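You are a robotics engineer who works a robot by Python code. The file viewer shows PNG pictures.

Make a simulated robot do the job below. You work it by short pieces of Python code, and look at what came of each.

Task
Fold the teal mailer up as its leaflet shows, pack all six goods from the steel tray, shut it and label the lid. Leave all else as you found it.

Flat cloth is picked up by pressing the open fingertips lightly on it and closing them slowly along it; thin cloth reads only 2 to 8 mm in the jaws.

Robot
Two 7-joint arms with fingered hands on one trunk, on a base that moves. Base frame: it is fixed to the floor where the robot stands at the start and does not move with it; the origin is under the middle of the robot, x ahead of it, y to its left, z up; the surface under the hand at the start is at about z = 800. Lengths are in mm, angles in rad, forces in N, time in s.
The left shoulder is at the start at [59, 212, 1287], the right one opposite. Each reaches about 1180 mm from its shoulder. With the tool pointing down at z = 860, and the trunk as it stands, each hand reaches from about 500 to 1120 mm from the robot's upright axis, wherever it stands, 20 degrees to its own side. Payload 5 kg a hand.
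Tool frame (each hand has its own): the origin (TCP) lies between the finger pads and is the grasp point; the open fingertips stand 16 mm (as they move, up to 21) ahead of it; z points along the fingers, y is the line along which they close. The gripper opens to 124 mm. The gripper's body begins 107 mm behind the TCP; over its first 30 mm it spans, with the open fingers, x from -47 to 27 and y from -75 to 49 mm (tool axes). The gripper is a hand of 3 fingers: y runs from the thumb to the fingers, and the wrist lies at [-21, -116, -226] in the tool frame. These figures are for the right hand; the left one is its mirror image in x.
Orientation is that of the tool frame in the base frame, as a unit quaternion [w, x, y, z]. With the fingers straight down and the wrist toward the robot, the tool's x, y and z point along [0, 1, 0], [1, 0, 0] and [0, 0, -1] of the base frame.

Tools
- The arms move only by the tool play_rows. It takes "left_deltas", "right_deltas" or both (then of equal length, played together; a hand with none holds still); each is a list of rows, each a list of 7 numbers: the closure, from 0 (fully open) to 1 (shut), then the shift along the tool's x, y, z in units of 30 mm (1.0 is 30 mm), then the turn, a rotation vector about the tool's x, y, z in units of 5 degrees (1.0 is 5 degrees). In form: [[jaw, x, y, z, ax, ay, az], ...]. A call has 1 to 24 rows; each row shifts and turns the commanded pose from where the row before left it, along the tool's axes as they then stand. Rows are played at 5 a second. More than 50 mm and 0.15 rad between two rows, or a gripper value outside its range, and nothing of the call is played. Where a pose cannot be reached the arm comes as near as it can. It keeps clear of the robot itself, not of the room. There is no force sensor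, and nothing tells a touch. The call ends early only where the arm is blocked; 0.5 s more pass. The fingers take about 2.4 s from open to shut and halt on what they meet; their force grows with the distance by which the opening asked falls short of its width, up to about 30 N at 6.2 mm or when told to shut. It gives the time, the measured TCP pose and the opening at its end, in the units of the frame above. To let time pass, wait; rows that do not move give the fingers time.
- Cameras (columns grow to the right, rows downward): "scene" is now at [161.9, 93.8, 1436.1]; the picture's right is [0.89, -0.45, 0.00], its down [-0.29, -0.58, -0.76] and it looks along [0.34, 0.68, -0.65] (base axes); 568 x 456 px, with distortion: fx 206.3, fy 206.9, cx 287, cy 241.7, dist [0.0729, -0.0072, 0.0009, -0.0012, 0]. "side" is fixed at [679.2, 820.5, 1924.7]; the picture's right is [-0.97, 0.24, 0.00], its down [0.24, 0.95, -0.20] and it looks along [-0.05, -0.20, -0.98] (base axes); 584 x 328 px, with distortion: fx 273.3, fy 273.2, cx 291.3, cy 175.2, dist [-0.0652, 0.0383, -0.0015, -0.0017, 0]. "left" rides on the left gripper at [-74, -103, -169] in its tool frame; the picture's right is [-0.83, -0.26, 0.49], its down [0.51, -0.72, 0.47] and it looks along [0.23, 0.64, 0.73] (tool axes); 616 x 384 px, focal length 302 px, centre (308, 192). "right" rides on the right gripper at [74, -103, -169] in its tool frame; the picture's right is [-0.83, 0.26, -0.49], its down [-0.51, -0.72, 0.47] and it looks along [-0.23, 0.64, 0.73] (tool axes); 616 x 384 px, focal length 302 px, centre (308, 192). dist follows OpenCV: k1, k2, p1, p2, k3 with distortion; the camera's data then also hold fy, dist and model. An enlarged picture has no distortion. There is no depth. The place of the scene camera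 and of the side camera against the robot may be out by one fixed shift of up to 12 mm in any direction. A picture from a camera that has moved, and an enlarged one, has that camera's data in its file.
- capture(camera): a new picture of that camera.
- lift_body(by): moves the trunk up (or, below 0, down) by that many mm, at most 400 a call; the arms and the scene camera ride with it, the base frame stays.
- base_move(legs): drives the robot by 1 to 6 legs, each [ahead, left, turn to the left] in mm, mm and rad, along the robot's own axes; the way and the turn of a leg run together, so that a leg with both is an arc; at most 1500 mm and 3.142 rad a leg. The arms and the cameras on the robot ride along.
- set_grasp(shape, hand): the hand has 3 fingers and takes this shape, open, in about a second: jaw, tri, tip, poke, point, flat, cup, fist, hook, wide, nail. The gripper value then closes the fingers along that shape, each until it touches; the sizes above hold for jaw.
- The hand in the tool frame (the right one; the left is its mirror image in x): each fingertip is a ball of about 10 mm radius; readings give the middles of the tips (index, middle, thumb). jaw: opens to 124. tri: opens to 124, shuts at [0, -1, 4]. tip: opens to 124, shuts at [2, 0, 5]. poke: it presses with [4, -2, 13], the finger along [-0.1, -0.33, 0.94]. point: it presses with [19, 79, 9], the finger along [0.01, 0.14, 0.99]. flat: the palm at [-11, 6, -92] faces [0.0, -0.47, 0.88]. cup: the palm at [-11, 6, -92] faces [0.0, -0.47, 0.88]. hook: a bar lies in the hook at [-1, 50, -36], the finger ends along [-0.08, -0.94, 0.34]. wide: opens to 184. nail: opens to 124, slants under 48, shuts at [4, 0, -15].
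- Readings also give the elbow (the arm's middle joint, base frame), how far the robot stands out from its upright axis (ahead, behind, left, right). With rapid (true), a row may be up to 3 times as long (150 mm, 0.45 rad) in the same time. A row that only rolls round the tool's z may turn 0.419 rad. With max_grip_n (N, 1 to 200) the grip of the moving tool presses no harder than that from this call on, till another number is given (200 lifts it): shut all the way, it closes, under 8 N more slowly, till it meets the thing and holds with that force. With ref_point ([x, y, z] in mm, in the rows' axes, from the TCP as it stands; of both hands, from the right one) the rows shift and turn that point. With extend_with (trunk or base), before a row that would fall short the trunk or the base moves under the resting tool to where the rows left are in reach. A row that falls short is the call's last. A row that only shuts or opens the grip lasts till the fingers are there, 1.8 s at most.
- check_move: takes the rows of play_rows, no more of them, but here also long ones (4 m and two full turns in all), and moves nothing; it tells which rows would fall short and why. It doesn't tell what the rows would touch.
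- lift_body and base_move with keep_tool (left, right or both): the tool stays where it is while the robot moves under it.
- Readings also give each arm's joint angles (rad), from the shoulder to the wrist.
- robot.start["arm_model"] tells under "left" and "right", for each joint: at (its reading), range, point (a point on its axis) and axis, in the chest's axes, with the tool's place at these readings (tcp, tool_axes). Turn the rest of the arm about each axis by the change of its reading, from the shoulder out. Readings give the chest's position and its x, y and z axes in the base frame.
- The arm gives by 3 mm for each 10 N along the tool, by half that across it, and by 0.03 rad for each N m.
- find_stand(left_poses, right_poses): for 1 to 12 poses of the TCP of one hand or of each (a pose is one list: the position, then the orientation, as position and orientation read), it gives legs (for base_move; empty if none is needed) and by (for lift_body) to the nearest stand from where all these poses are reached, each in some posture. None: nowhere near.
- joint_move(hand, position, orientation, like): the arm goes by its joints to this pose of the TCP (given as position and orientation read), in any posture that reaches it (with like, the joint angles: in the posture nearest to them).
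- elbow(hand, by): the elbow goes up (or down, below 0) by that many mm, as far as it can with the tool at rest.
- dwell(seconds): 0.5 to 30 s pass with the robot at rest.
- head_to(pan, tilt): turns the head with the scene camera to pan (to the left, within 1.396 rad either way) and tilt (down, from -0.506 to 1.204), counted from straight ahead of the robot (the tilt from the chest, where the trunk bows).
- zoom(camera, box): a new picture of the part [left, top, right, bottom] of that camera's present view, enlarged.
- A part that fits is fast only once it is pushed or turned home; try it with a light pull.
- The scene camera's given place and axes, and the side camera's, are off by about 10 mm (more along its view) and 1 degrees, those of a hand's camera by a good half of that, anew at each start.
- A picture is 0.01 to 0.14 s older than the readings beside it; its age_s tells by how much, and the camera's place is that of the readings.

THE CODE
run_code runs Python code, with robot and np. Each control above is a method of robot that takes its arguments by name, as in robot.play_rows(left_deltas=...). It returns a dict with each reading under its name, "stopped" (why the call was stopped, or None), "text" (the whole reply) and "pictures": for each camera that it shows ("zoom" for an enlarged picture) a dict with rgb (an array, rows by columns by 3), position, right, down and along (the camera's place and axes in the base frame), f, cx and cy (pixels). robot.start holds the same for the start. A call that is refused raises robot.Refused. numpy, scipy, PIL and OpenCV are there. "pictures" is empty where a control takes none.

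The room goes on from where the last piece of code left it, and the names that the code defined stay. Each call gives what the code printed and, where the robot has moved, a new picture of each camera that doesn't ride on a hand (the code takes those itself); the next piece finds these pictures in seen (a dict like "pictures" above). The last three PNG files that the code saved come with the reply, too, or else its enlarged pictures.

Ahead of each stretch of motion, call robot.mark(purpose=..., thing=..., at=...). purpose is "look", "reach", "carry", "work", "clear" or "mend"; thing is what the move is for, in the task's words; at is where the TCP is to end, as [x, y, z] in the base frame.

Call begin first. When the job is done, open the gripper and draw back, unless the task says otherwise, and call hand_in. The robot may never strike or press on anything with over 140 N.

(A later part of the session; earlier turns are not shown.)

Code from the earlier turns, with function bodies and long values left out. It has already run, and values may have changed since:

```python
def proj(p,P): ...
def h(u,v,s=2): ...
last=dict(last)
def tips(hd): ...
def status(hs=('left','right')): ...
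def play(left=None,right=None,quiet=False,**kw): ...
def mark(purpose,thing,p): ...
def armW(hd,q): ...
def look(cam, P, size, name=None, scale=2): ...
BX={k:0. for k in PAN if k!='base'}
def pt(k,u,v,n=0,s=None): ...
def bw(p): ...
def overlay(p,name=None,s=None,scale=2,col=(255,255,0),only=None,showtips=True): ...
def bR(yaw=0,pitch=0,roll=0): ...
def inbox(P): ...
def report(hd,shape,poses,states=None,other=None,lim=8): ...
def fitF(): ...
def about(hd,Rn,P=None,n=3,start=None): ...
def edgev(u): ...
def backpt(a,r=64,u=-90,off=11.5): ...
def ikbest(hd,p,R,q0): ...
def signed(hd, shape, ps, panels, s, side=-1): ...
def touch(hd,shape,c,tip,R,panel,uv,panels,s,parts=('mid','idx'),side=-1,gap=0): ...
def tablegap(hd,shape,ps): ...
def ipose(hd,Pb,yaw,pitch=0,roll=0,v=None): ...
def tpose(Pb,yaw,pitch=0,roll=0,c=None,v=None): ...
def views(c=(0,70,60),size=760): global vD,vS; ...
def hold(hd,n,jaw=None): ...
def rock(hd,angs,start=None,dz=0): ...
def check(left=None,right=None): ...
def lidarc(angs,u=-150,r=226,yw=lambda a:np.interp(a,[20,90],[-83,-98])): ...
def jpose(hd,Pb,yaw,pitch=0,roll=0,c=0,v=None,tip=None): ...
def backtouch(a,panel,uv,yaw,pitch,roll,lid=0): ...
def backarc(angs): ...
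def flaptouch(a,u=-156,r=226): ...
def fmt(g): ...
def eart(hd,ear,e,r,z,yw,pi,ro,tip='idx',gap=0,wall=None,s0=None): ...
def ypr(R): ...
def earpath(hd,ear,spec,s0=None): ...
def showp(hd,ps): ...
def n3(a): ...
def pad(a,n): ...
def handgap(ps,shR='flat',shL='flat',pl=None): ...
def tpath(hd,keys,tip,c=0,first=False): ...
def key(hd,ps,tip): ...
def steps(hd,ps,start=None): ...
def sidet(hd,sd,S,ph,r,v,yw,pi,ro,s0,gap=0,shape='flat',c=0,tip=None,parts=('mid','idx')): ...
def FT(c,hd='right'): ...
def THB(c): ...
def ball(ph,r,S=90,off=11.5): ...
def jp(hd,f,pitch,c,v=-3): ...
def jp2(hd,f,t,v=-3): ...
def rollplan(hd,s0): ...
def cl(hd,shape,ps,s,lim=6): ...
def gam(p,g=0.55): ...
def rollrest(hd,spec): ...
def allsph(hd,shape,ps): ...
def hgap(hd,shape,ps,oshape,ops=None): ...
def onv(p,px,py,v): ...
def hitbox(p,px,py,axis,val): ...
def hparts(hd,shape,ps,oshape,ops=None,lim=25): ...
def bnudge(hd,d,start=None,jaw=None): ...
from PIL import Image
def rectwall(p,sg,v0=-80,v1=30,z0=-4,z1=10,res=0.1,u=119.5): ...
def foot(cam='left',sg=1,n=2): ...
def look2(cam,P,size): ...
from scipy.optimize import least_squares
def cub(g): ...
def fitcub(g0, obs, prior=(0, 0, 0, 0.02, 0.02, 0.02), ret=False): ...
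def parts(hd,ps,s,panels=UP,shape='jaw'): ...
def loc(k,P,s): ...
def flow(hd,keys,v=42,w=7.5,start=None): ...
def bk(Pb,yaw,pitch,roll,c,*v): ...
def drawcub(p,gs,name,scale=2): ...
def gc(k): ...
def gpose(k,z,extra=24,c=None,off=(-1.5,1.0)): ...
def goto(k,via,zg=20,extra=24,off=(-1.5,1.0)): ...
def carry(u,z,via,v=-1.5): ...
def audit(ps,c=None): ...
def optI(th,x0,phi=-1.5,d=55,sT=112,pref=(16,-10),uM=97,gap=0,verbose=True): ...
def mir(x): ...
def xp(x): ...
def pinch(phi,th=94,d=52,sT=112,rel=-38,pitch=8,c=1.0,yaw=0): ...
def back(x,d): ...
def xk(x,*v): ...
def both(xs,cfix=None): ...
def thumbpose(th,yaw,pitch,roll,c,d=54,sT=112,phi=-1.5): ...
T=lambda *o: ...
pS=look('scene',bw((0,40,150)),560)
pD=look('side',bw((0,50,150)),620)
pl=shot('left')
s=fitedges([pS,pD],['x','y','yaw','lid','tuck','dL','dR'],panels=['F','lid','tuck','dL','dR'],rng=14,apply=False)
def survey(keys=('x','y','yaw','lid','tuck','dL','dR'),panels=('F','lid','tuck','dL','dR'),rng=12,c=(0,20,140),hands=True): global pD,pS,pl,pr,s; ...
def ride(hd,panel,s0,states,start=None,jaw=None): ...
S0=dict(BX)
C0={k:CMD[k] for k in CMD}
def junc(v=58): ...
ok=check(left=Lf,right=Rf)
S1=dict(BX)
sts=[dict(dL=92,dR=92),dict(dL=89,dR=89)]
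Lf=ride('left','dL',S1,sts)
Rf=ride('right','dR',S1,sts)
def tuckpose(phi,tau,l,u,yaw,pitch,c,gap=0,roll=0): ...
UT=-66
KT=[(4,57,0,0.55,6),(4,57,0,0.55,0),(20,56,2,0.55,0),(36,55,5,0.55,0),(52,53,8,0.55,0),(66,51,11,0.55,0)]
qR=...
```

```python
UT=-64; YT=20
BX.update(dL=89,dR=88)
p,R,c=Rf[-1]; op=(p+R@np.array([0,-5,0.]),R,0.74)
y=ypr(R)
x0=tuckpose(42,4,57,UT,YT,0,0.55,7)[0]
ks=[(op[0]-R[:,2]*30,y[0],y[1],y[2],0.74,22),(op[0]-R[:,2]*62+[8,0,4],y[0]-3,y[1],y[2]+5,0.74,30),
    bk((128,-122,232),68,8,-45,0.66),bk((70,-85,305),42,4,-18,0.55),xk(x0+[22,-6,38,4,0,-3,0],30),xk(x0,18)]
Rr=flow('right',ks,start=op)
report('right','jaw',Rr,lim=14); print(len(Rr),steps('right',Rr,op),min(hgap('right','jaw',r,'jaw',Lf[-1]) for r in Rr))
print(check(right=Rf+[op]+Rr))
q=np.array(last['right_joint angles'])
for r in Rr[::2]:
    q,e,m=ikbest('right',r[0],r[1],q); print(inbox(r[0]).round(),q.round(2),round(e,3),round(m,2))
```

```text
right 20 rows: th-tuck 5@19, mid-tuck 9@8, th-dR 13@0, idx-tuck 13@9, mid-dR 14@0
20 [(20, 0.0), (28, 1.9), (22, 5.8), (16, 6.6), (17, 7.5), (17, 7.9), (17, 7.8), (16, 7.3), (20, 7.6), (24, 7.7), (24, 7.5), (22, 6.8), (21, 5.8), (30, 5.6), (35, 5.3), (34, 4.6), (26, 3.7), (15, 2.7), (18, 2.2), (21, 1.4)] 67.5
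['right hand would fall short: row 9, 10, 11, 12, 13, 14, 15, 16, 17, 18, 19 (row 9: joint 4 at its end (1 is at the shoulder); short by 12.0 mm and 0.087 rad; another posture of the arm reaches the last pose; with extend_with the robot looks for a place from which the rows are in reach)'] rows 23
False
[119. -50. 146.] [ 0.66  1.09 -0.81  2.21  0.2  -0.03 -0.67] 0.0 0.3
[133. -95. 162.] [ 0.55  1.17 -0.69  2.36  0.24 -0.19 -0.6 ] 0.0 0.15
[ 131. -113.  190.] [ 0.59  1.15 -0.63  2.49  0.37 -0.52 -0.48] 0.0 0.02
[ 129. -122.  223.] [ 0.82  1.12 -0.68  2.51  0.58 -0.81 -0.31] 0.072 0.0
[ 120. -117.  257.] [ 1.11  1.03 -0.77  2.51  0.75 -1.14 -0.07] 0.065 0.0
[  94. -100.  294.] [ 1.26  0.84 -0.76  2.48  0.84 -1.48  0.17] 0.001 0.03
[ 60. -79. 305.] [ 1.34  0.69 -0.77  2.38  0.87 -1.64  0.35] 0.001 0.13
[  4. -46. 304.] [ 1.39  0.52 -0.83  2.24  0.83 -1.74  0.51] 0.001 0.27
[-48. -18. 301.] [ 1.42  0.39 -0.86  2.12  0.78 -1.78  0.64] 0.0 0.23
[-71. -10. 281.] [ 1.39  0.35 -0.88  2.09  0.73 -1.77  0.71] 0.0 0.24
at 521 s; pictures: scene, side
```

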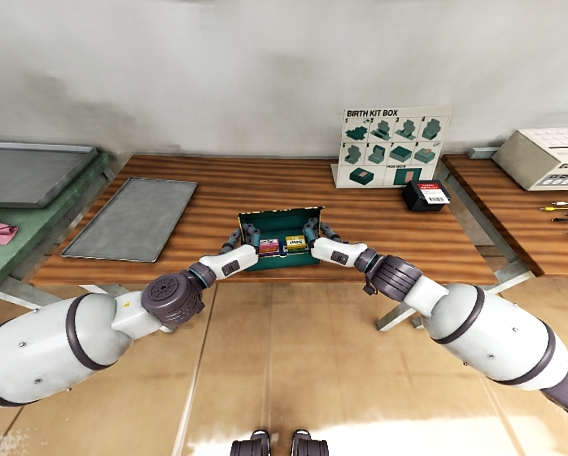

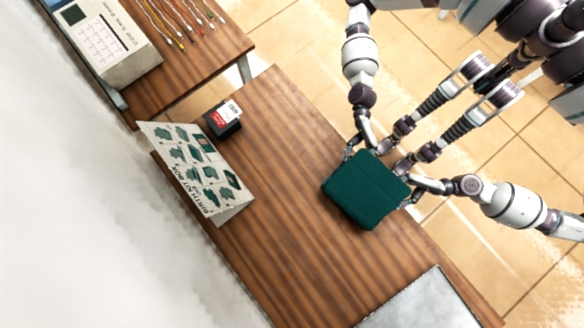

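```python
ks=[(op[0]-R[:,2]*28,y[0],y[1],y[2],0.74,22),(op[0]-R[:,2]*54+[14,0,-2],y[0],y[1],y[2]+3,0.74,26),
    bk((205,-78,178),92,8,-58,0.7),bk((195,-38,262),82,5,-26,0.62),bk((95,-8,305),55,2,-8,0.55),xk(x0+[22,2,34,6,0,-2,0],30),xk(x0,18)]
Rr=flow('right',ks,start=op)
report('right','jaw',Rr,lim=14); print(len(Rr),steps('right',Rr,op),min(hgap('right','jaw',r,'jaw',Lf[-1]) for r in Rr))
print(check(right=Rf+[op]+Rr))
q=np.array(last['right_joint angles'])
for r in Rr[::2]:
    q,e,m=ikbest('right',r[0],r[1],q); print(inbox(r[0]).round(),q.round(2),round(e,3),round(m,2))
```

```text
right 21 rows: th-tuck 5@20, th-dR 13@0
21 [(22, 0.0), (27, 1.3), (24, 4.2), (37, 7.7), (23, 8.0), (18, 7.6), (23, 7.9), (24, 7.7), (21, 7.0), (18, 6.4), (26, 7.6), (30, 8.1), (31, 7.9), (28, 6.7), (32, 6.6), (35, 6.5), (33, 6.1), (27, 5.2), (17, 3.9), (18, 3.1), (20, 2.3)] 67.5
['right hand would fall short: row 19, 20, 21, 22 (row 19: joint 6, 7 at its end (1 is at the shoulder); short by 8.0 mm and 0.035 rad; another posture of the arm reaches the last pose; with extend_with the robot looks for a place from which the rows are in reach)'] rows 24
False
[119. -51. 147.] [ 0.66  1.09 -0.8   2.22  0.2  -0.03 -0.67] 0.0 0.3
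[151. -83. 154.] [ 0.66  1.23 -0.81  2.28  0.27 -0.02 -0.6 ] 0.0 0.23
[205. -78. 178.] [ 1.91  1.4  -2.    2.27  0.94  0.02 -0.8 ] 0.0 0.25
[203. -62. 217.] [ 2.55  1.24 -2.5   2.24  1.86 -0.14 -1.3 ] 0.0 0.07
[197. -41. 257.] [ 2.63  1.1  -2.45  2.14  2.06 -0.37 -1.14] 0.0 0.12
[170. -24. 284.] [ 2.71  0.93 -2.48  2.09  2.12 -0.4  -0.83] 0.0 0.09
[113. -10. 303.] [ 2.8   0.69 -2.56  2.07  2.08 -0.3  -0.34] 0.0 0.0
[ 53.  -7. 304.] [ 2.83  0.51 -2.56  2.09  1.62 -0.25  0.47] 0.0 0.0
[-15.  -7. 301.] [ 2.81  0.35 -2.49  2.1   1.27 -0.36  1.16] 0.0 0.07
[-59.  -7. 294.] [ 2.75  0.3  -2.39  2.09  1.22 -0.52  1.41] 0.0 0.18
[-77.  -9. 262.] [ 2.67  0.27 -2.35  2.09  1.1  -0.61  1.61] 0.0 0.21
at 521 s; pictures: scene, side
```

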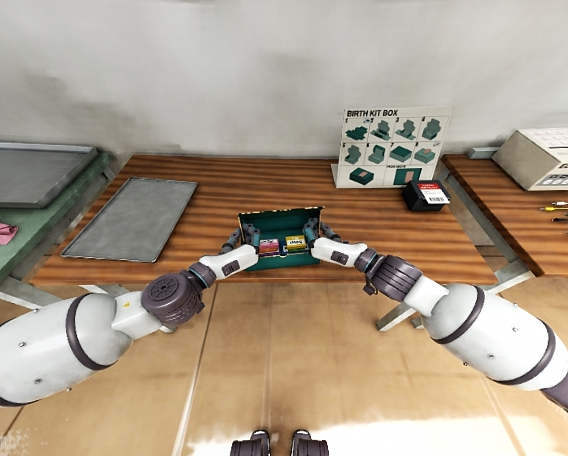

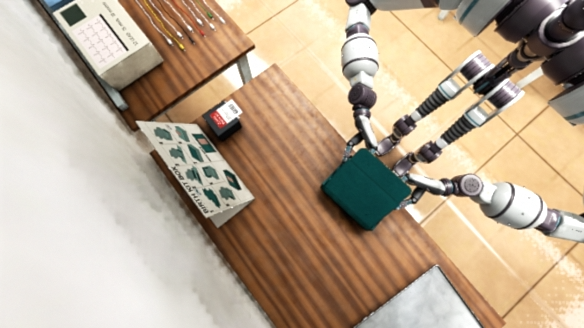

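```python
def tryR(ks,start,pre=[]):
    Rr=flow('right',ks,start=start)
    report('right','jaw',Rr,lim=14); print(len(Rr),check(right=pre+Rr))
    q=np.array(last['right_joint angles']); o=[]
    for r in Rr:
        q,e,m=ikbest('right',r[0],r[1],q); o.append(q)
    o=np.array(o); print('q4',o[:,3].round(2)); print('q5',o[:,4].round(2)); print('q6',o[:,5].round(2))
    return Rr
ks=[(op[0]-R[:,2]*22,y[0]-2,y[1]-3,y[2]+7,0.74,22),(op[0]-R[:,2]*50+[10,0,2],y[0]-4,y[1]-6,y[2]+19,0.74,26),
    bk((180,-78,180),86,0,-44,0.7),bk((188,-38,258),78,0,-20,0.62),bk((95,-8,305),55,0,-6,0.55),xk(x0+[22,2,34,6,0,-2,0],30),xk(x0,18)]
Rr=tryR(ks,op,Rf+[op])
```

```text
right 20 rows: th-tuck 5@19, mid-tuck 8@6, idx-tuck 11@6, mid-dR 14@0, th-dR 14@0
20 True
q4 [2.26 2.32 2.35 2.34 2.33 2.3  2.23 2.15 2.09 2.06 2.04 2.04 2.06 2.08 2.09 2.09 2.09 2.09 2.09 2.09]
q5 [0.3  0.42 0.62 0.84 1.05 1.23 1.4  1.53 1.59 1.58 1.54 1.46 1.38 1.28 1.18 1.1  1.04 1.   0.96 0.92]
q6 [-0.18 -0.3  -0.38 -0.44 -0.53 -0.66 -0.8  -0.93 -1.02 -1.08 -1.12 -1.15 -1.17 -1.21 -1.26 -1.32 -1.37 -1.41 -1.43 -1.43]
at 521 s; pictures: scene, side
```

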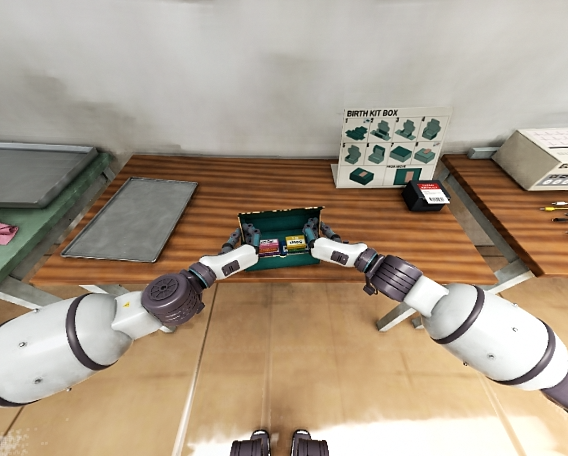

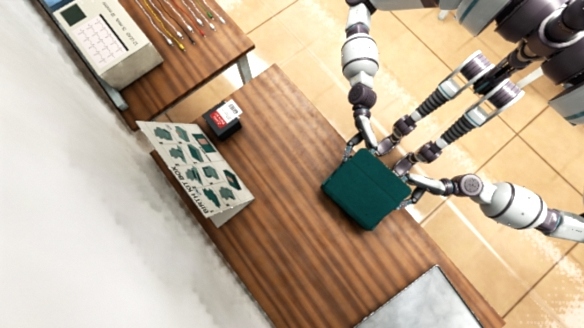

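```python
mark('clear','dust flaps of the teal mailer',op[0])
play(left=Lf,right=Rf,quiet=True)
play(right=[(Rf[-1][0],Rf[-1][1],0.74),op])
survey(keys=('x','y','yaw','lid','tuck'),panels=('F','lid','tuck'),c=(0,0,130))
```

```text
right p [ 121.2 -195.7  142.2] ypr [ 98.    5.1 -78.2] err [-0.3 -0.1  0.2] [-0.5 -0.2  0.1] w 33.2 jaw elb [ 575. -711.  256.] q [ 0.75  1.07 -0.87  2.17  0.21 -0.03 -0.66]
   tips [[93.9, -195.5, 135.8], [95.4, -191.0, 159.4], [146.6, -188.9, 138.6]] tool [[7.7, 26.3, 5.7], [-16.3, 26.3, 5.0], [0.6, -26.3, 3.4]]
fit {'x': 3.8, 'y': -168.2, 'yaw': 1.9, 'lid': 41.0, 'tuck': 5.9} n [135, 51] med 0.4
at 524 s; pictures: scene, side, a.png, b.png, c.png
```

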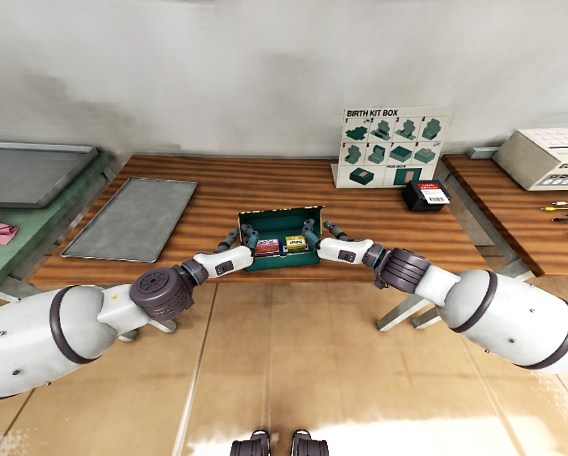

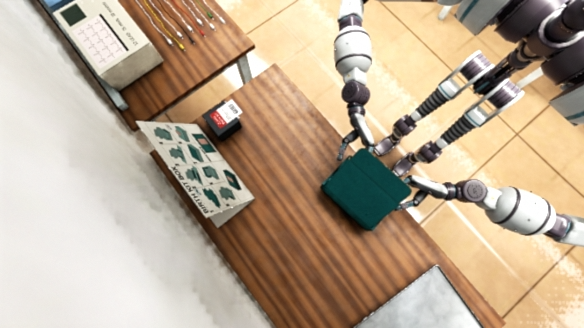

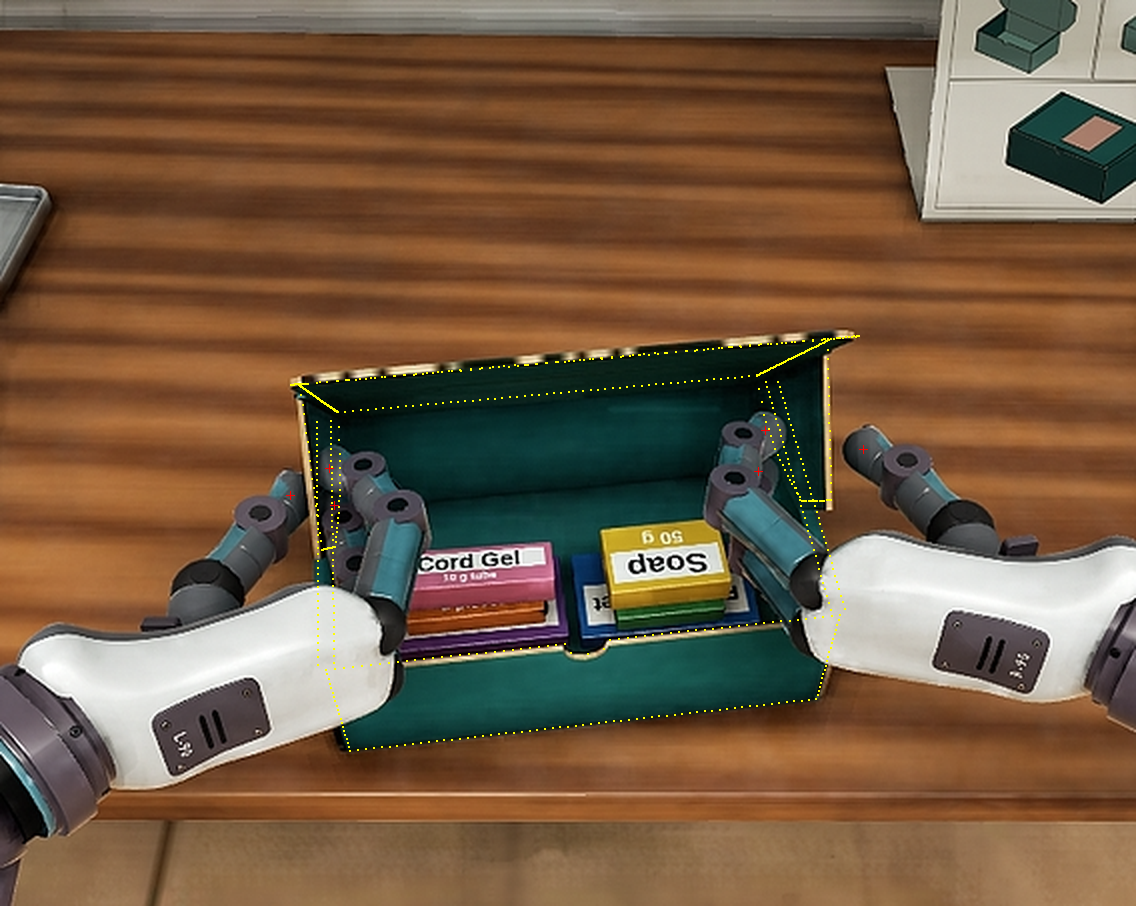

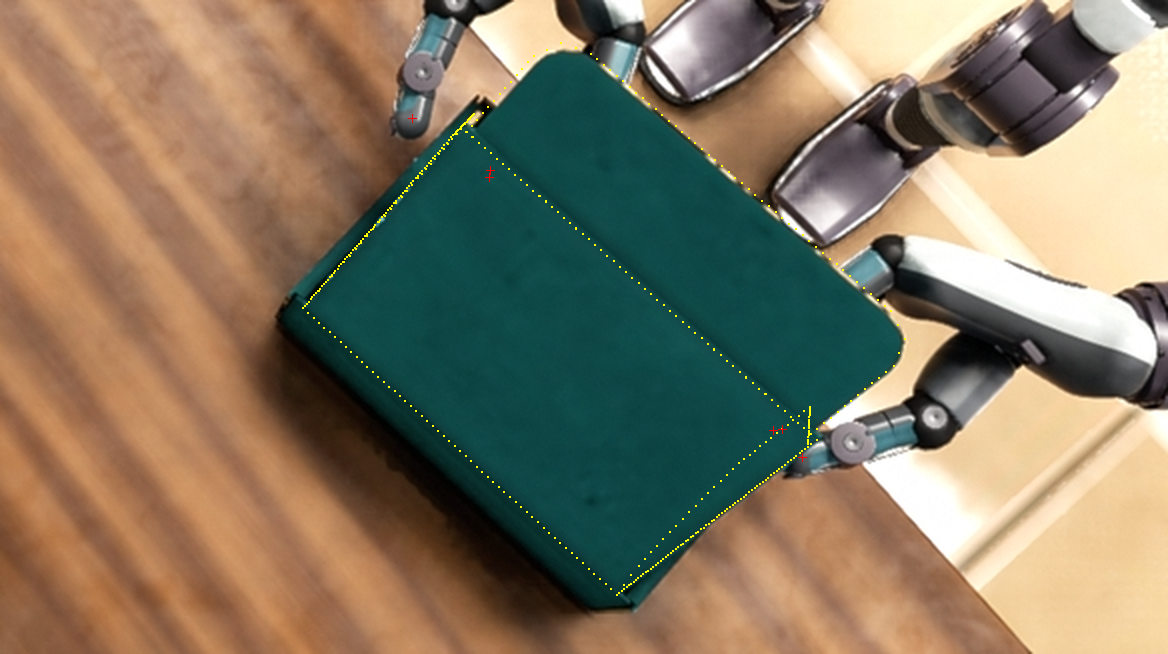

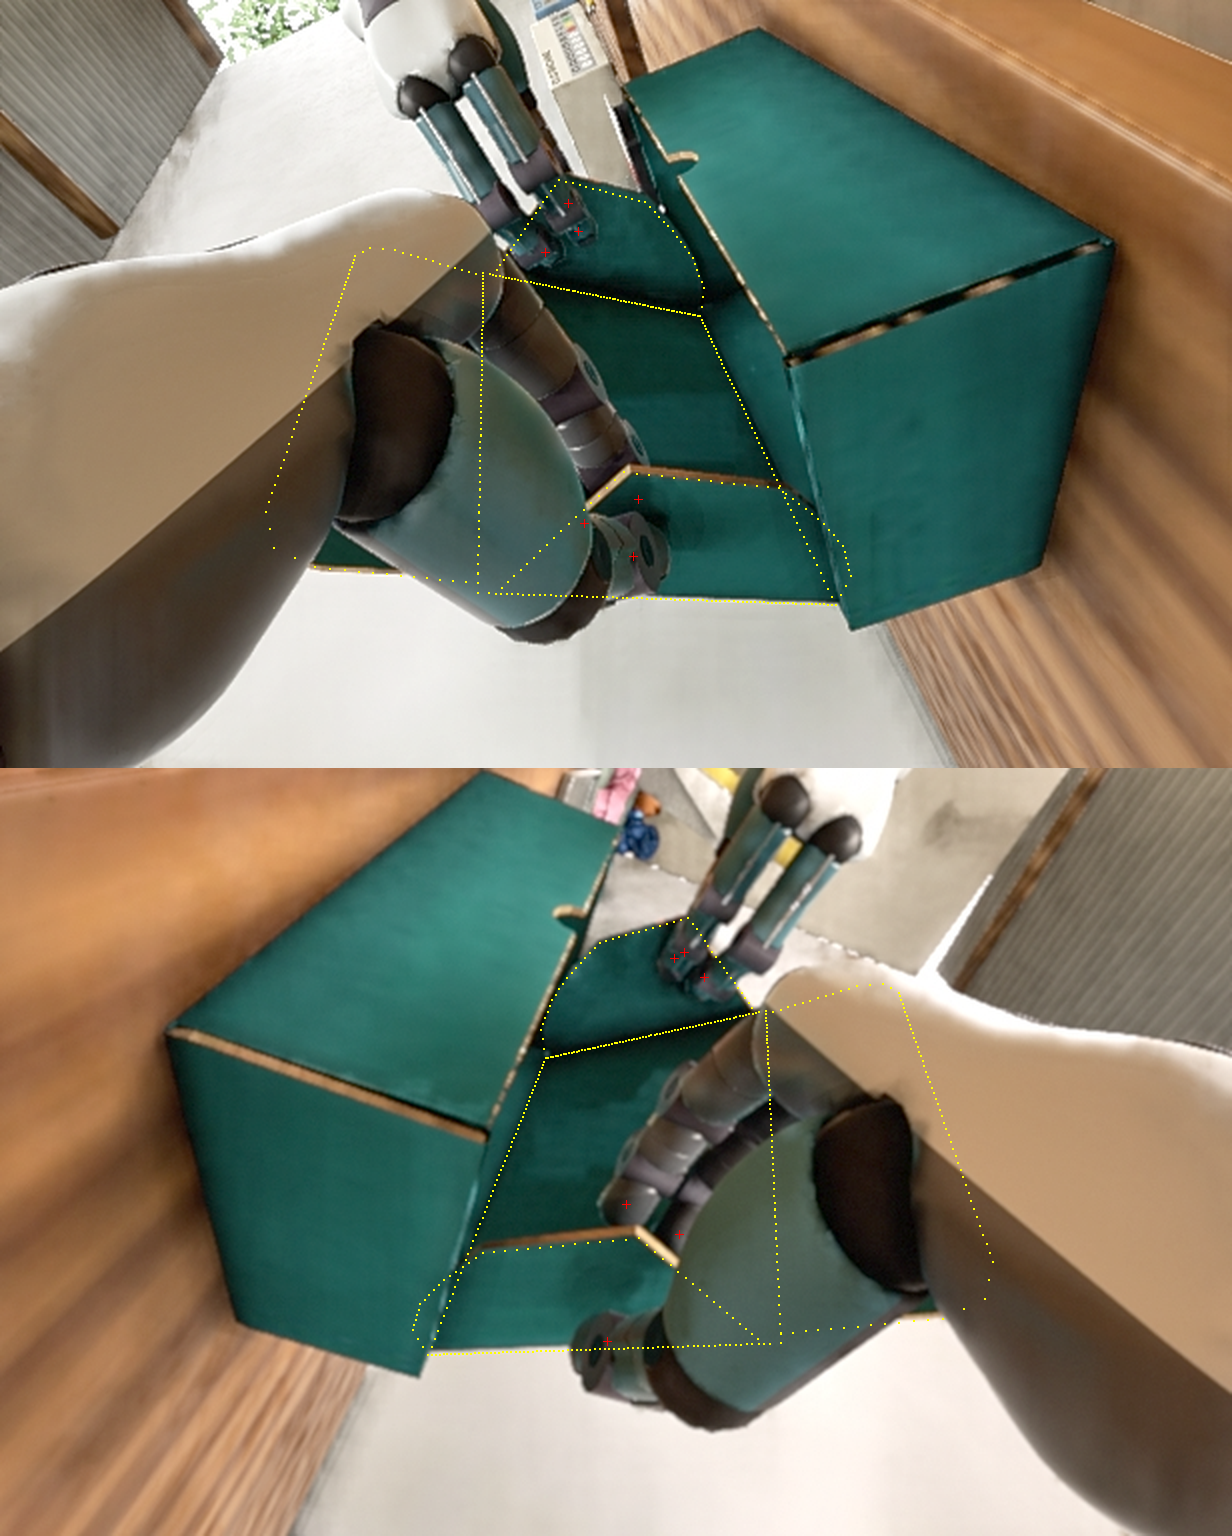

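```python
BX.update(x=3.8,y=-168.4,yaw=1.9,lid=41.3,tuck=5)
x0=tuckpose(41.3,5,57,UT,YT,0,0.55,7)[0]
ks=[(op[0]-R[:,2]*22,y[0]-2,y[1]-3,y[2]+7,0.74,22),(op[0]-R[:,2]*50+[10,0,2],y[0]-4,y[1]-6,y[2]+19,0.74,26),
    bk((188,-80,178),86,0,-44,0.7),bk((192,-38,258),78,0,-20,0.62),bk((95,-8,305),55,0,-6,0.55),xk(x0+[22,2,34,6,0,-2,0],30),xk(x0,18)]
Rr=tryR(ks,None)
if check(right=Rr):
    mark('reach','tuck flap of the teal mailer',Rr[-1][0])
    play(right=Rr)
    survey(keys=('x','y','yaw','lid','tuck'),panels=('F','lid','tuck'),c=(0,0,160))
    print([loc('tuck',t,{**BX,**s}).round(1) for t in tips('right')])
```

```text
right 20 rows: th-tuck 5@19, mid-tuck 11@6, th-dR 13@0
20 True
q4 [2.26 2.32 2.35 2.34 2.32 2.29 2.23 2.15 2.09 2.05 2.04 2.04 2.06 2.08 2.09 2.09 2.09 2.08 2.08 2.08]
q5 [0.27 0.4  0.6  0.85 1.08 1.25 1.43 1.55 1.61 1.6  1.55 1.48 1.39 1.29 1.19 1.11 1.06 1.02 0.98 0.94]
q6 [-0.18 -0.29 -0.38 -0.42 -0.5  -0.63 -0.78 -0.91 -1.   -1.06 -1.1  -1.12 -1.14 -1.18 -1.23 -1.29 -1.34 -1.38 -1.4  -1.4 ]
right p [ -75.  -180.3  264. ] ypr [22.   0.  -0.1] err [-2.  -1.4  1.1] [ 0.1 -0.1  0.1] w 54.9 jaw elb [ 410. -378.  410.] q [ 1.77  0.52 -1.35  2.09  0.93 -1.42  1.03]
   tips [[-96.1, -149.2, 259.1], [-73.5, -139.7, 258.9], [-59.4, -217.0, 259.4]] tool [[7.9, 36.7, 4.9], [-16.6, 37.0, 5.2], [-0.7, -39.9, 4.6]]
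fit {'x': 3.8, 'y': -168.3, 'yaw': 2.0, 'lid': 40.9, 'tuck': 6.1} n [141, 32] med 0.4
[array([-99.2, 331.7, -64.5]), array([-76.3, 325.4, -70.4]), array([-64.9, 380.7, -15.9])]
at 529 s; pictures: scene, side, a.png, b.png, c.png
```

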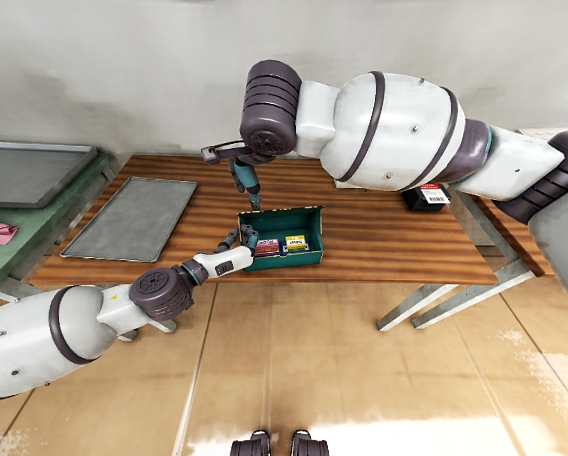

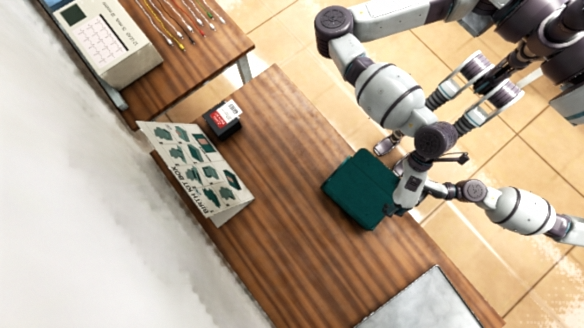

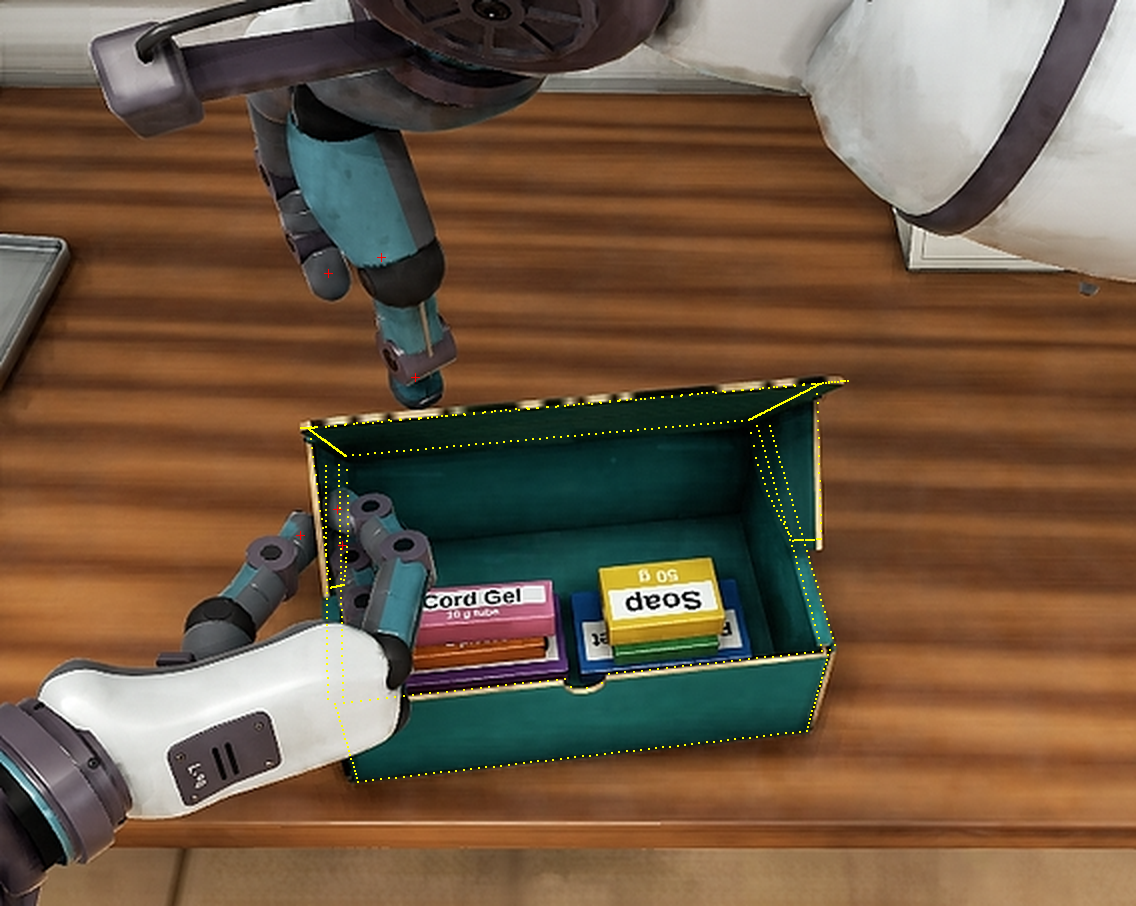

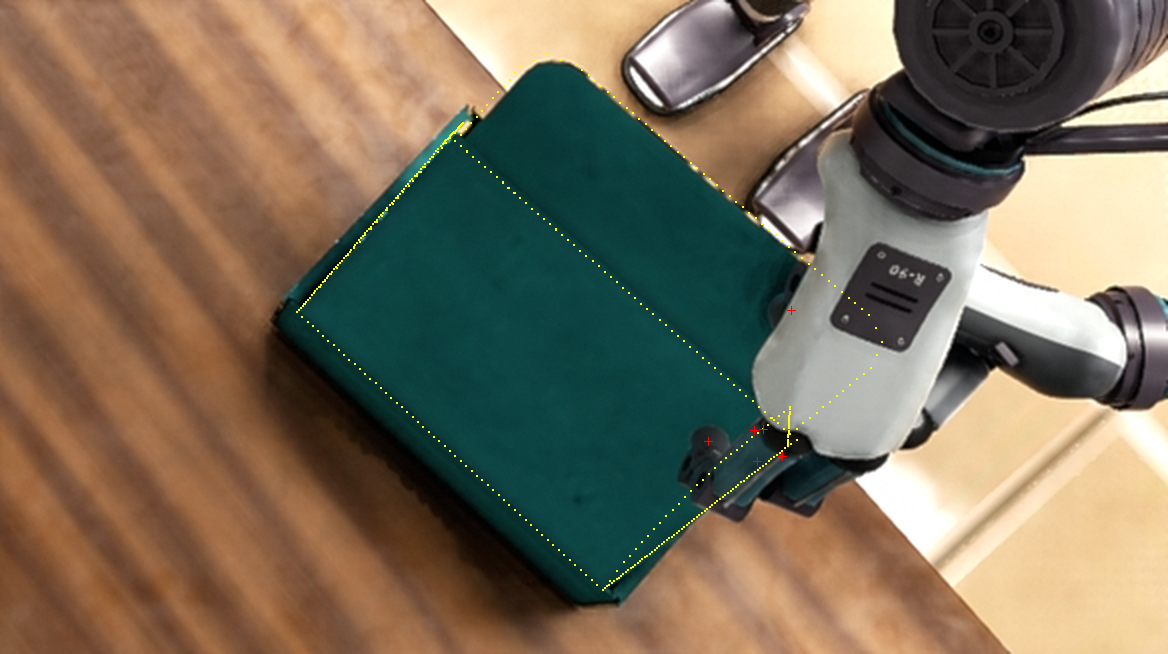

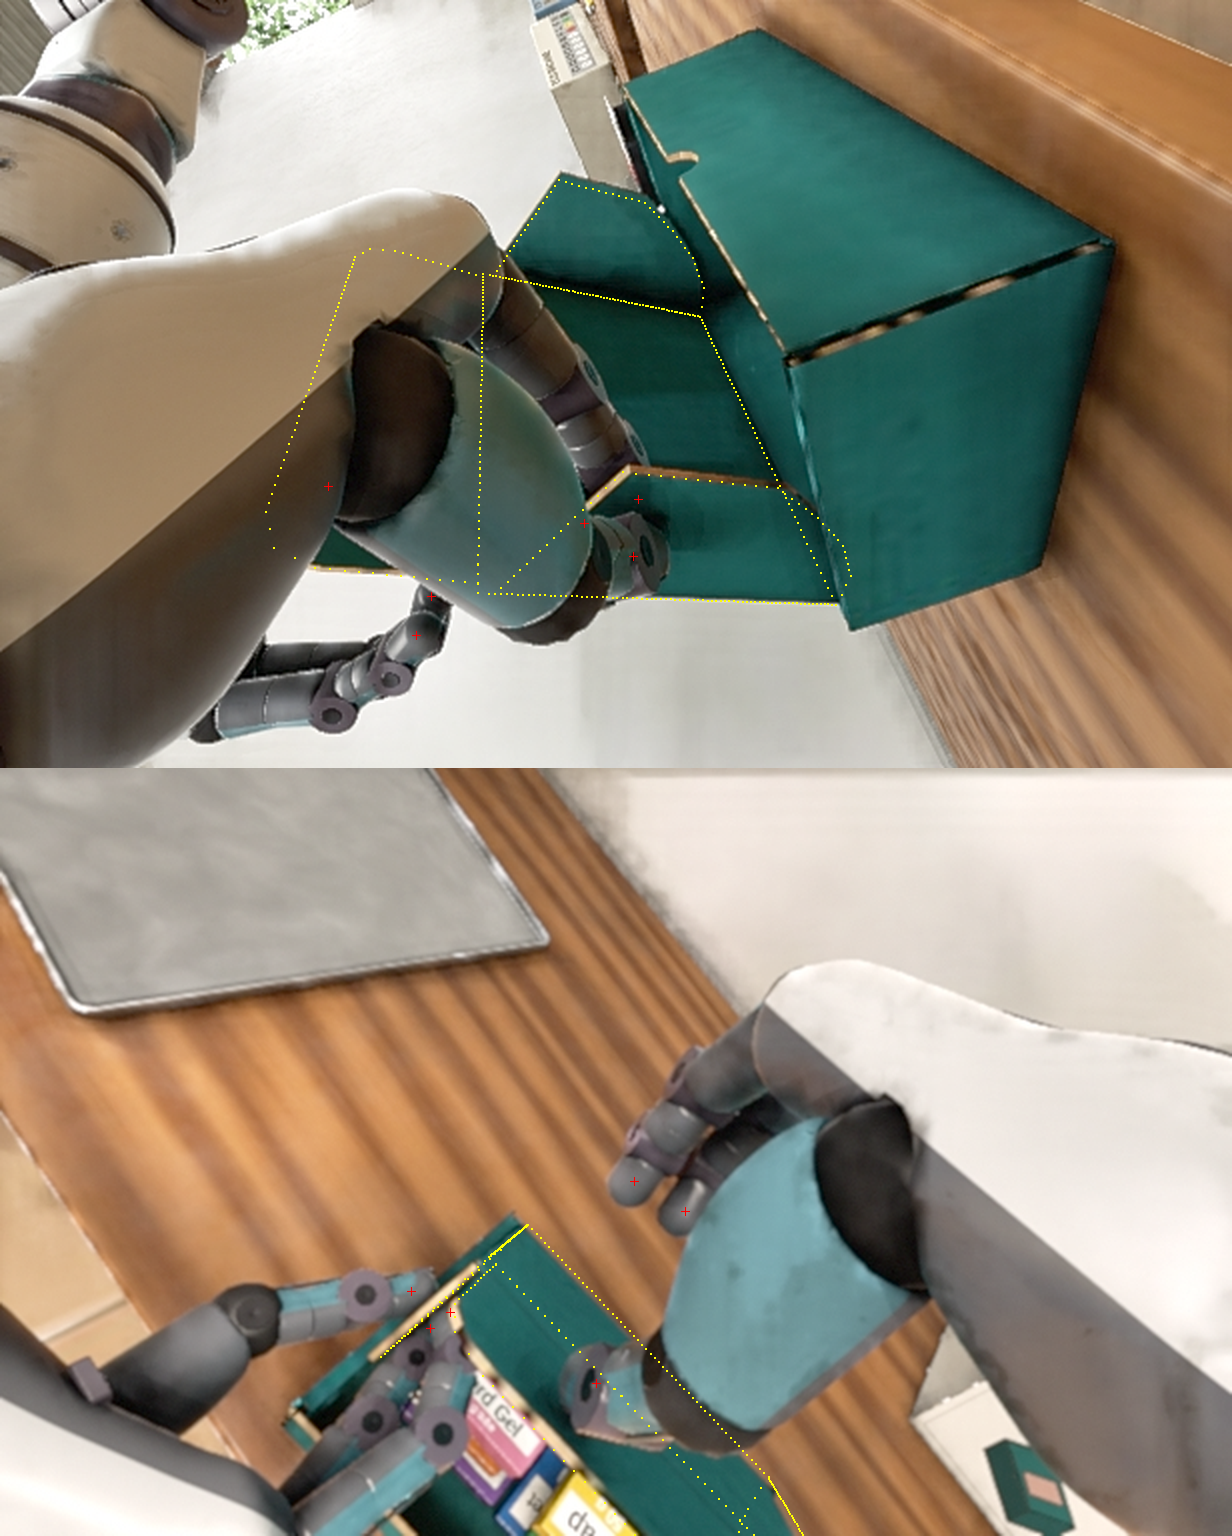

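```python
xs=[tuckpose(41.3,tau,l,UT,YT,pi_,0.55,0)[0] for tau,l,pi_ in [(6,56,0),(14,55,1),(22,54.5,2),(30,54,3),(38,53,5),(46,52,7),(53,51,9),(58,50.5,10)]]
Rr=[xp(x) for x in xs]; print(steps('right',Rr),check(right=Rr))
mark('work','tuck flap of the teal mailer',Rr[-1][0])
play(right=Rr)
BX.update(tuck=55)
survey(keys=('x','y','yaw','lid','tuck'),panels=('F','lid','tuck'),c=(0,0,150),rng=14)
print([loc('tuck',t,{**BX,**s}).round(1) for t in tips('right')]); status(('left',))
```

```text
[(8, 0.0), (7, 1.0), (7, 1.0), (7, 1.0), (6, 2.0), (6, 2.0), (5, 2.0), (4, 1.0)] True
right p [ -73.4 -205.4  224.8] ypr [22.   9.1  0.3] err [-1.6 -0.6  4. ] [-1.  -0.   0.1] w 56.0 jaw elb [ 434. -406.  367.] q [ 1.66  0.59 -1.39  2.23  0.65 -1.36  1.14]
   tips [[-94.6, -174.0, 225.8], [-72.0, -164.5, 225.4], [-59.9, -240.8, 214.5]] tool [[7.9, 36.7, 4.9], [-16.6, 37.0, 5.2], [0.7, -39.1, 4.2]]
fit {'x': 17.2, 'y': -141.9, 'yaw': -10.4, 'lid': 45.1, 'tuck': 56.1} n [113, 53] med 0.25
[array([-104.1,  344.4,  -30.4]), array([-83.7, 331.2, -27.9]), array([-57.9, 404.8, -28.7])]
left p [-108.1 -202.1  145. ] ypr [-97.7   2.7  78.6] err [ 0.4 -0.8  0.7] [ 0.3 -0.1 -0.3] w 1.1 jaw elb [-658. -584.  260.] q [ 0.77  1.08 -1.    2.32 -0.56 -0.42  0.04]
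   tips [[-107.5, -199.7, 137.3], [-105.4, -196.9, 158.9], [-125.9, -198.0, 140.1]] tool [[-7.1, -0.1, 3.9], [14.6, 2.7, 2.7], [-3.6, -18.4, 2.5]]
at 531 s; pictures: scene, side, a.png, b.png, c.png
```

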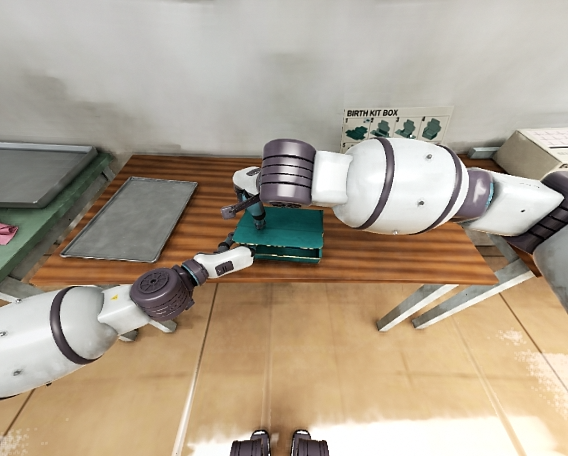

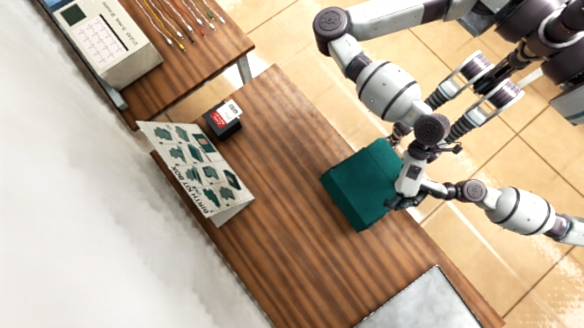

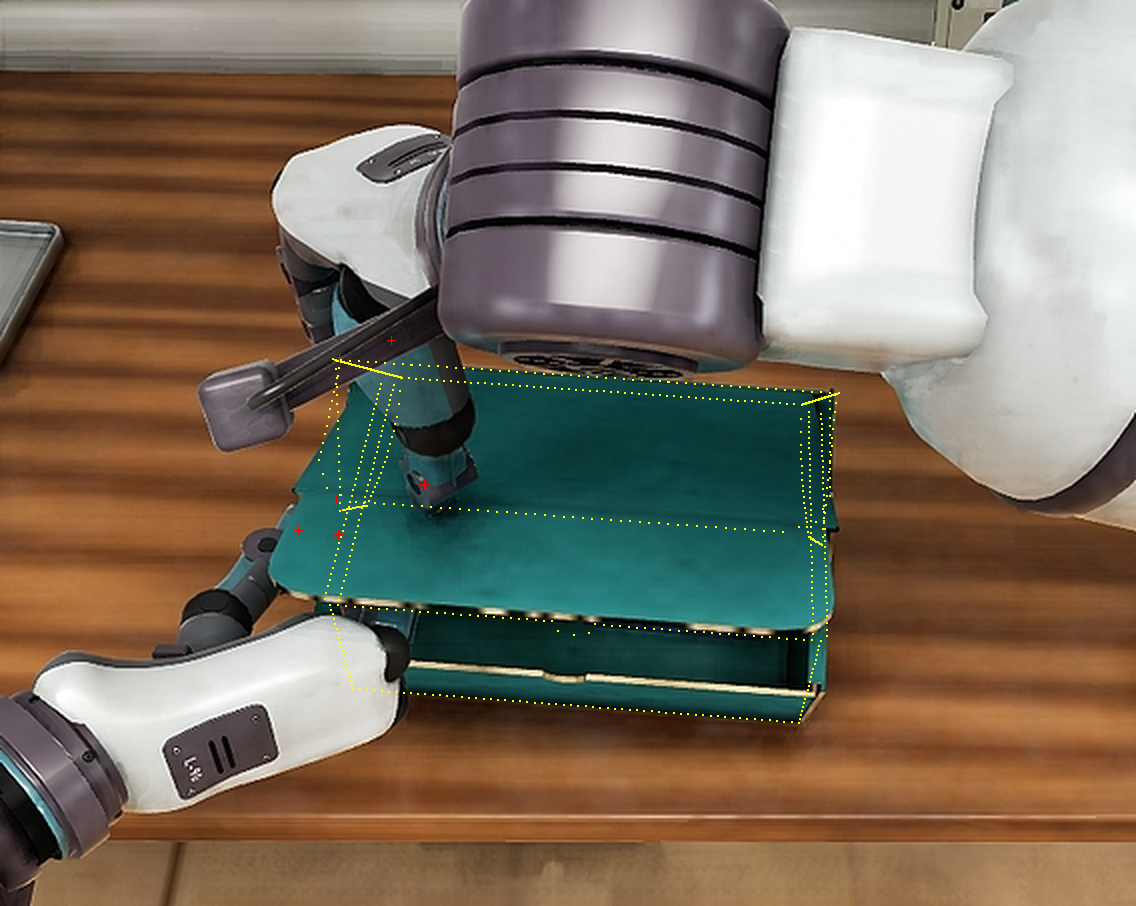

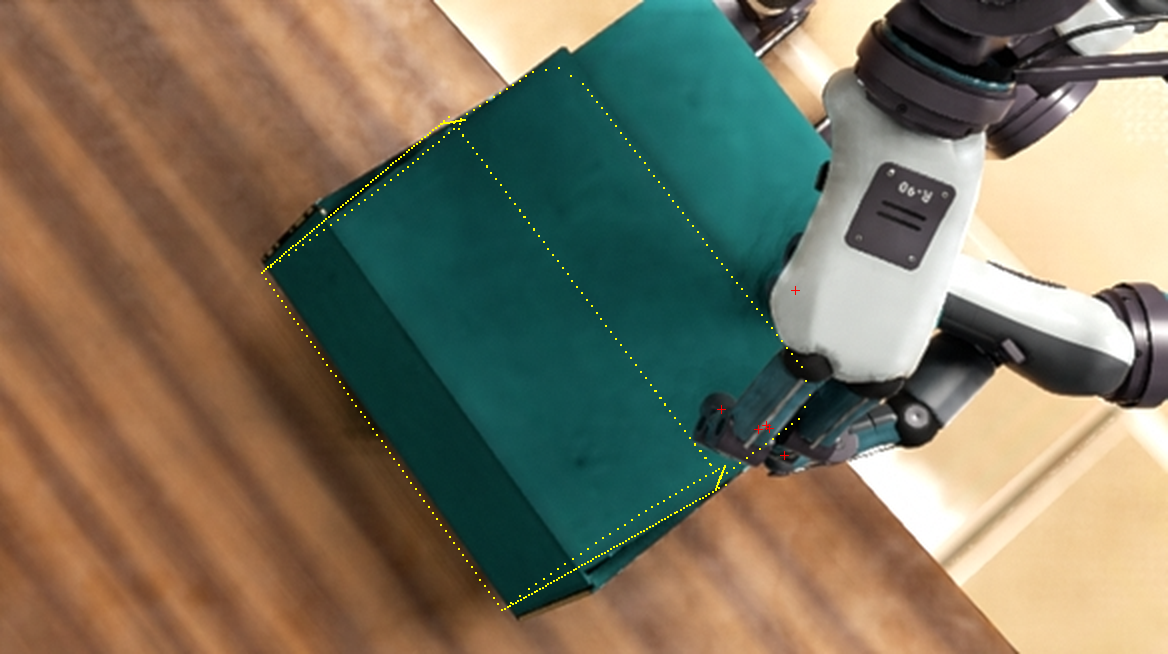

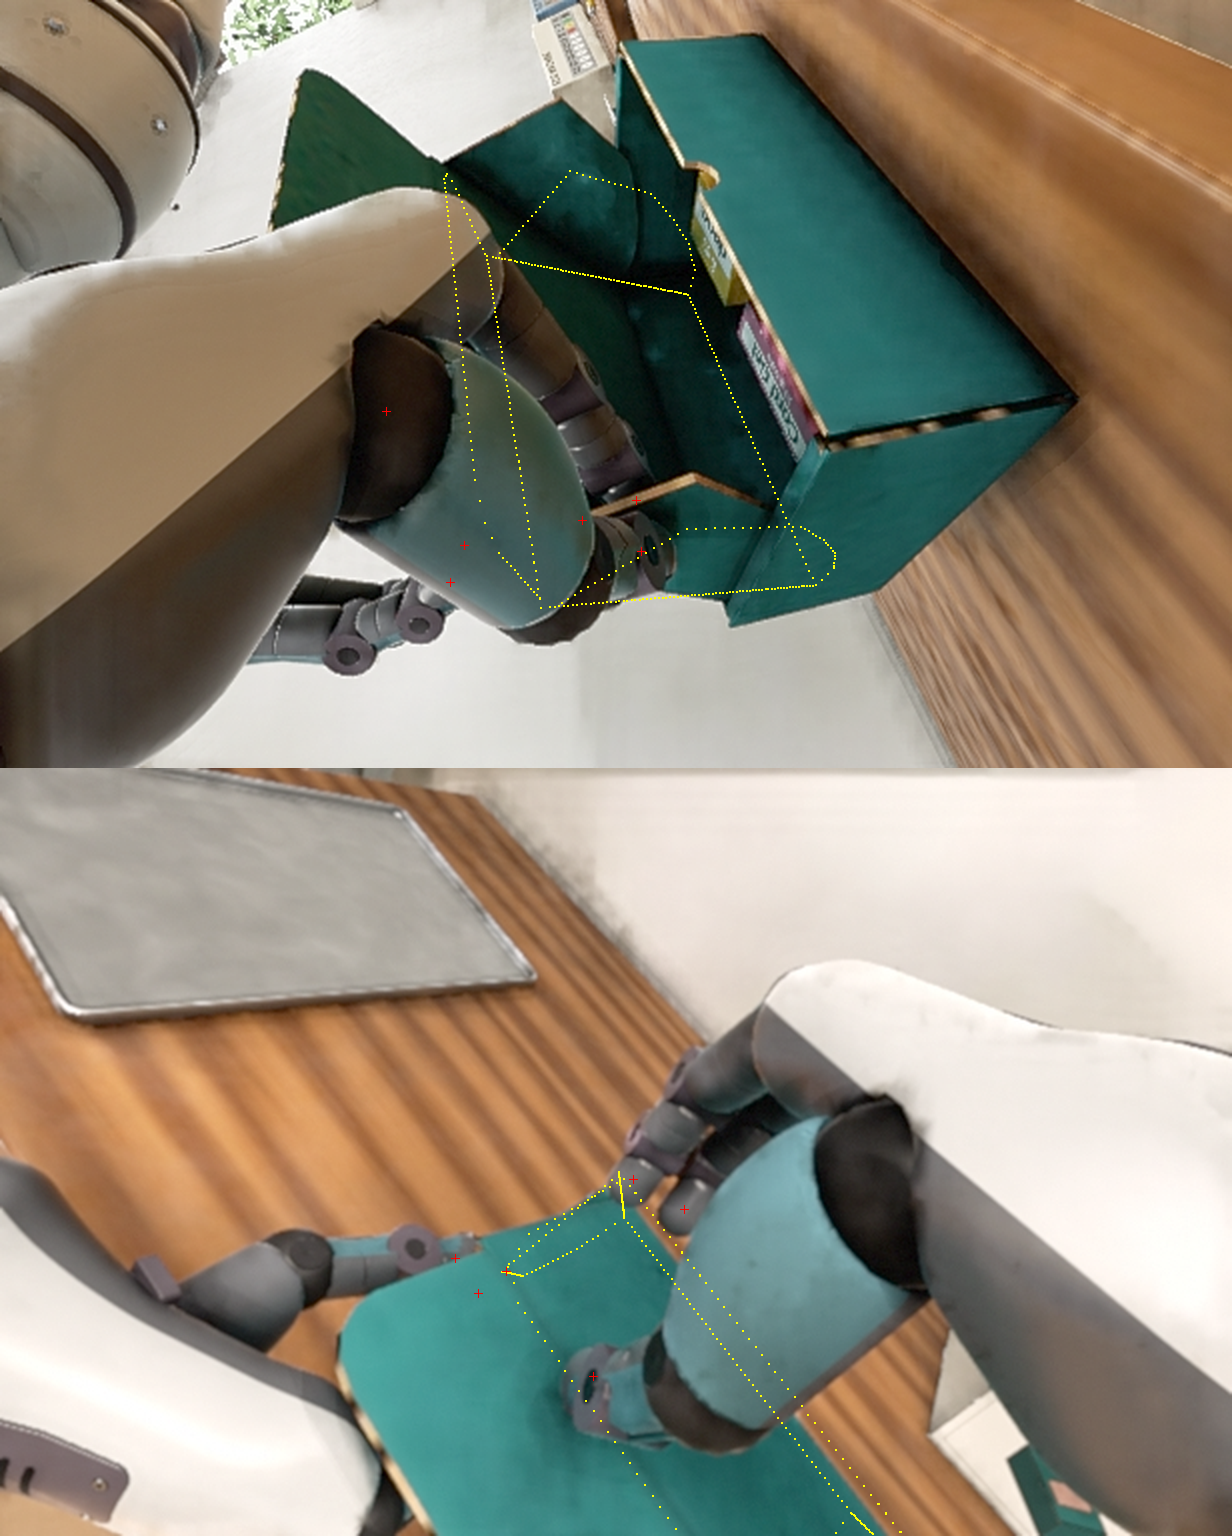

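```python
def fitP(obs,keys,s0):
    def f(x):
        s_={**s0,**dict(zip(keys,x))}; r=[]
        for p,u,v,k,a,b,n in obs:
            P=pt(k,a,b,n,s_); d=np.dot(P-p['position'],p['along'])/p['f']
            r+=list((proj(p,P)[0]-h(u,v))*d)
        return np.r_[r,(x-np.array([s0.get(k,0) for k in keys]))*0.01]
    o=least_squares(f,[s0.get(k,0) for k in keys],loss='soft_l1',f_scale=2)
    print({k:round(float(v),1) for k,v in zip(keys,o.x)},np.round(np.hypot(o.fun[0:2*len(obs):2],o.fun[1:2*len(obs):2]),1))
    return {**s0,**dict(zip(keys,map(float,o.x)))}
obs=[(pS,294,492,'lid',-118,322,0),(pS,838,530,'lid',118,322,0),(pS,826,692,'base',128,-83,81),(pS,803,722,'base',128,-83,0),
(pD,268,262,'base',128,83,0),(pD,517,617,'base',-128,83,0),(pD,322,205,'base',128,82,82),(pD,592,589,'base',-128,82,82),(pD,566,47,'lid',118,322,0),
(pl,1078,398,'base',-128,-83,0),(pl,826,443,'base',-128,-83,81),(pl,620,43,'base',128,-83,81),(pl,765,35,'base',128,-83,0),(pl,731,626,'base',-128,82,82),(pl,872,592,'base',-128,82,0),
(pl,694,475,'dL',-189,290,0),(pl,560,98,'dR',189,290,0),(pl,445,163,'lid',118,322,0),(pl,305,70,'tuck',106,391,0),(pS,279,588,'tuck',-106,391,0),(pS,828,622,'tuck',106,391,0)]
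s=fitP(obs,['x','y','z','yaw','rx','ry','lid','tuck','dL','dR'],{**BX,'yaw':-8,'rx':15,'z':20,'tuck':15})
overlay(pS,'a.png',s,only=['F','lid','tuck','dL','dR']); overlay(pD,'b.png',s,only=['B','lid','tuck'])
print([loc('tuck',t,s).round(1) for t in tips('right')],[loc('dL',t,s).round(1) for t in tips('left')])
print([pt('base',a,b,-1,s).round(1) for a,b in((-128,-83),(128,-83),(128,83),(-128,83))])
```

```text
{'x': 14.4, 'y': -144.2, 'z': 27.1, 'yaw': -10.3, 'rx': 20.7, 'ry': 0.1, 'lid': 49.8, 'tuck': 3.5, 'dL': 89.2, 'dR': 83.6} [1.1 0.3 2.6 2.  4.5 2.5 3.3 2.4 3.1 1.4 1.4 0.7 1.9 3.8 1.9 0.4 0.5 7.9 4.4 2.1 2.7]
[array([-102.2,  284.9,  -46.8]), array([-81.6, 272. , -50.6]), array([-56.1, 338. , -17.7])] [array([-160.4,  281.1,    7.4]), array([-139.1,  286. ,    8.7]), array([-158.6,  283.5,  -11.1])]
[array([-125.3, -197.5,   -2. ]), array([ 126.6, -243.1,   -2.3]), array([154.3, -90.3,  56.3]), array([-97.6, -44.7,  56.6])]
at 531 s; pictures: a.png, b.png
```

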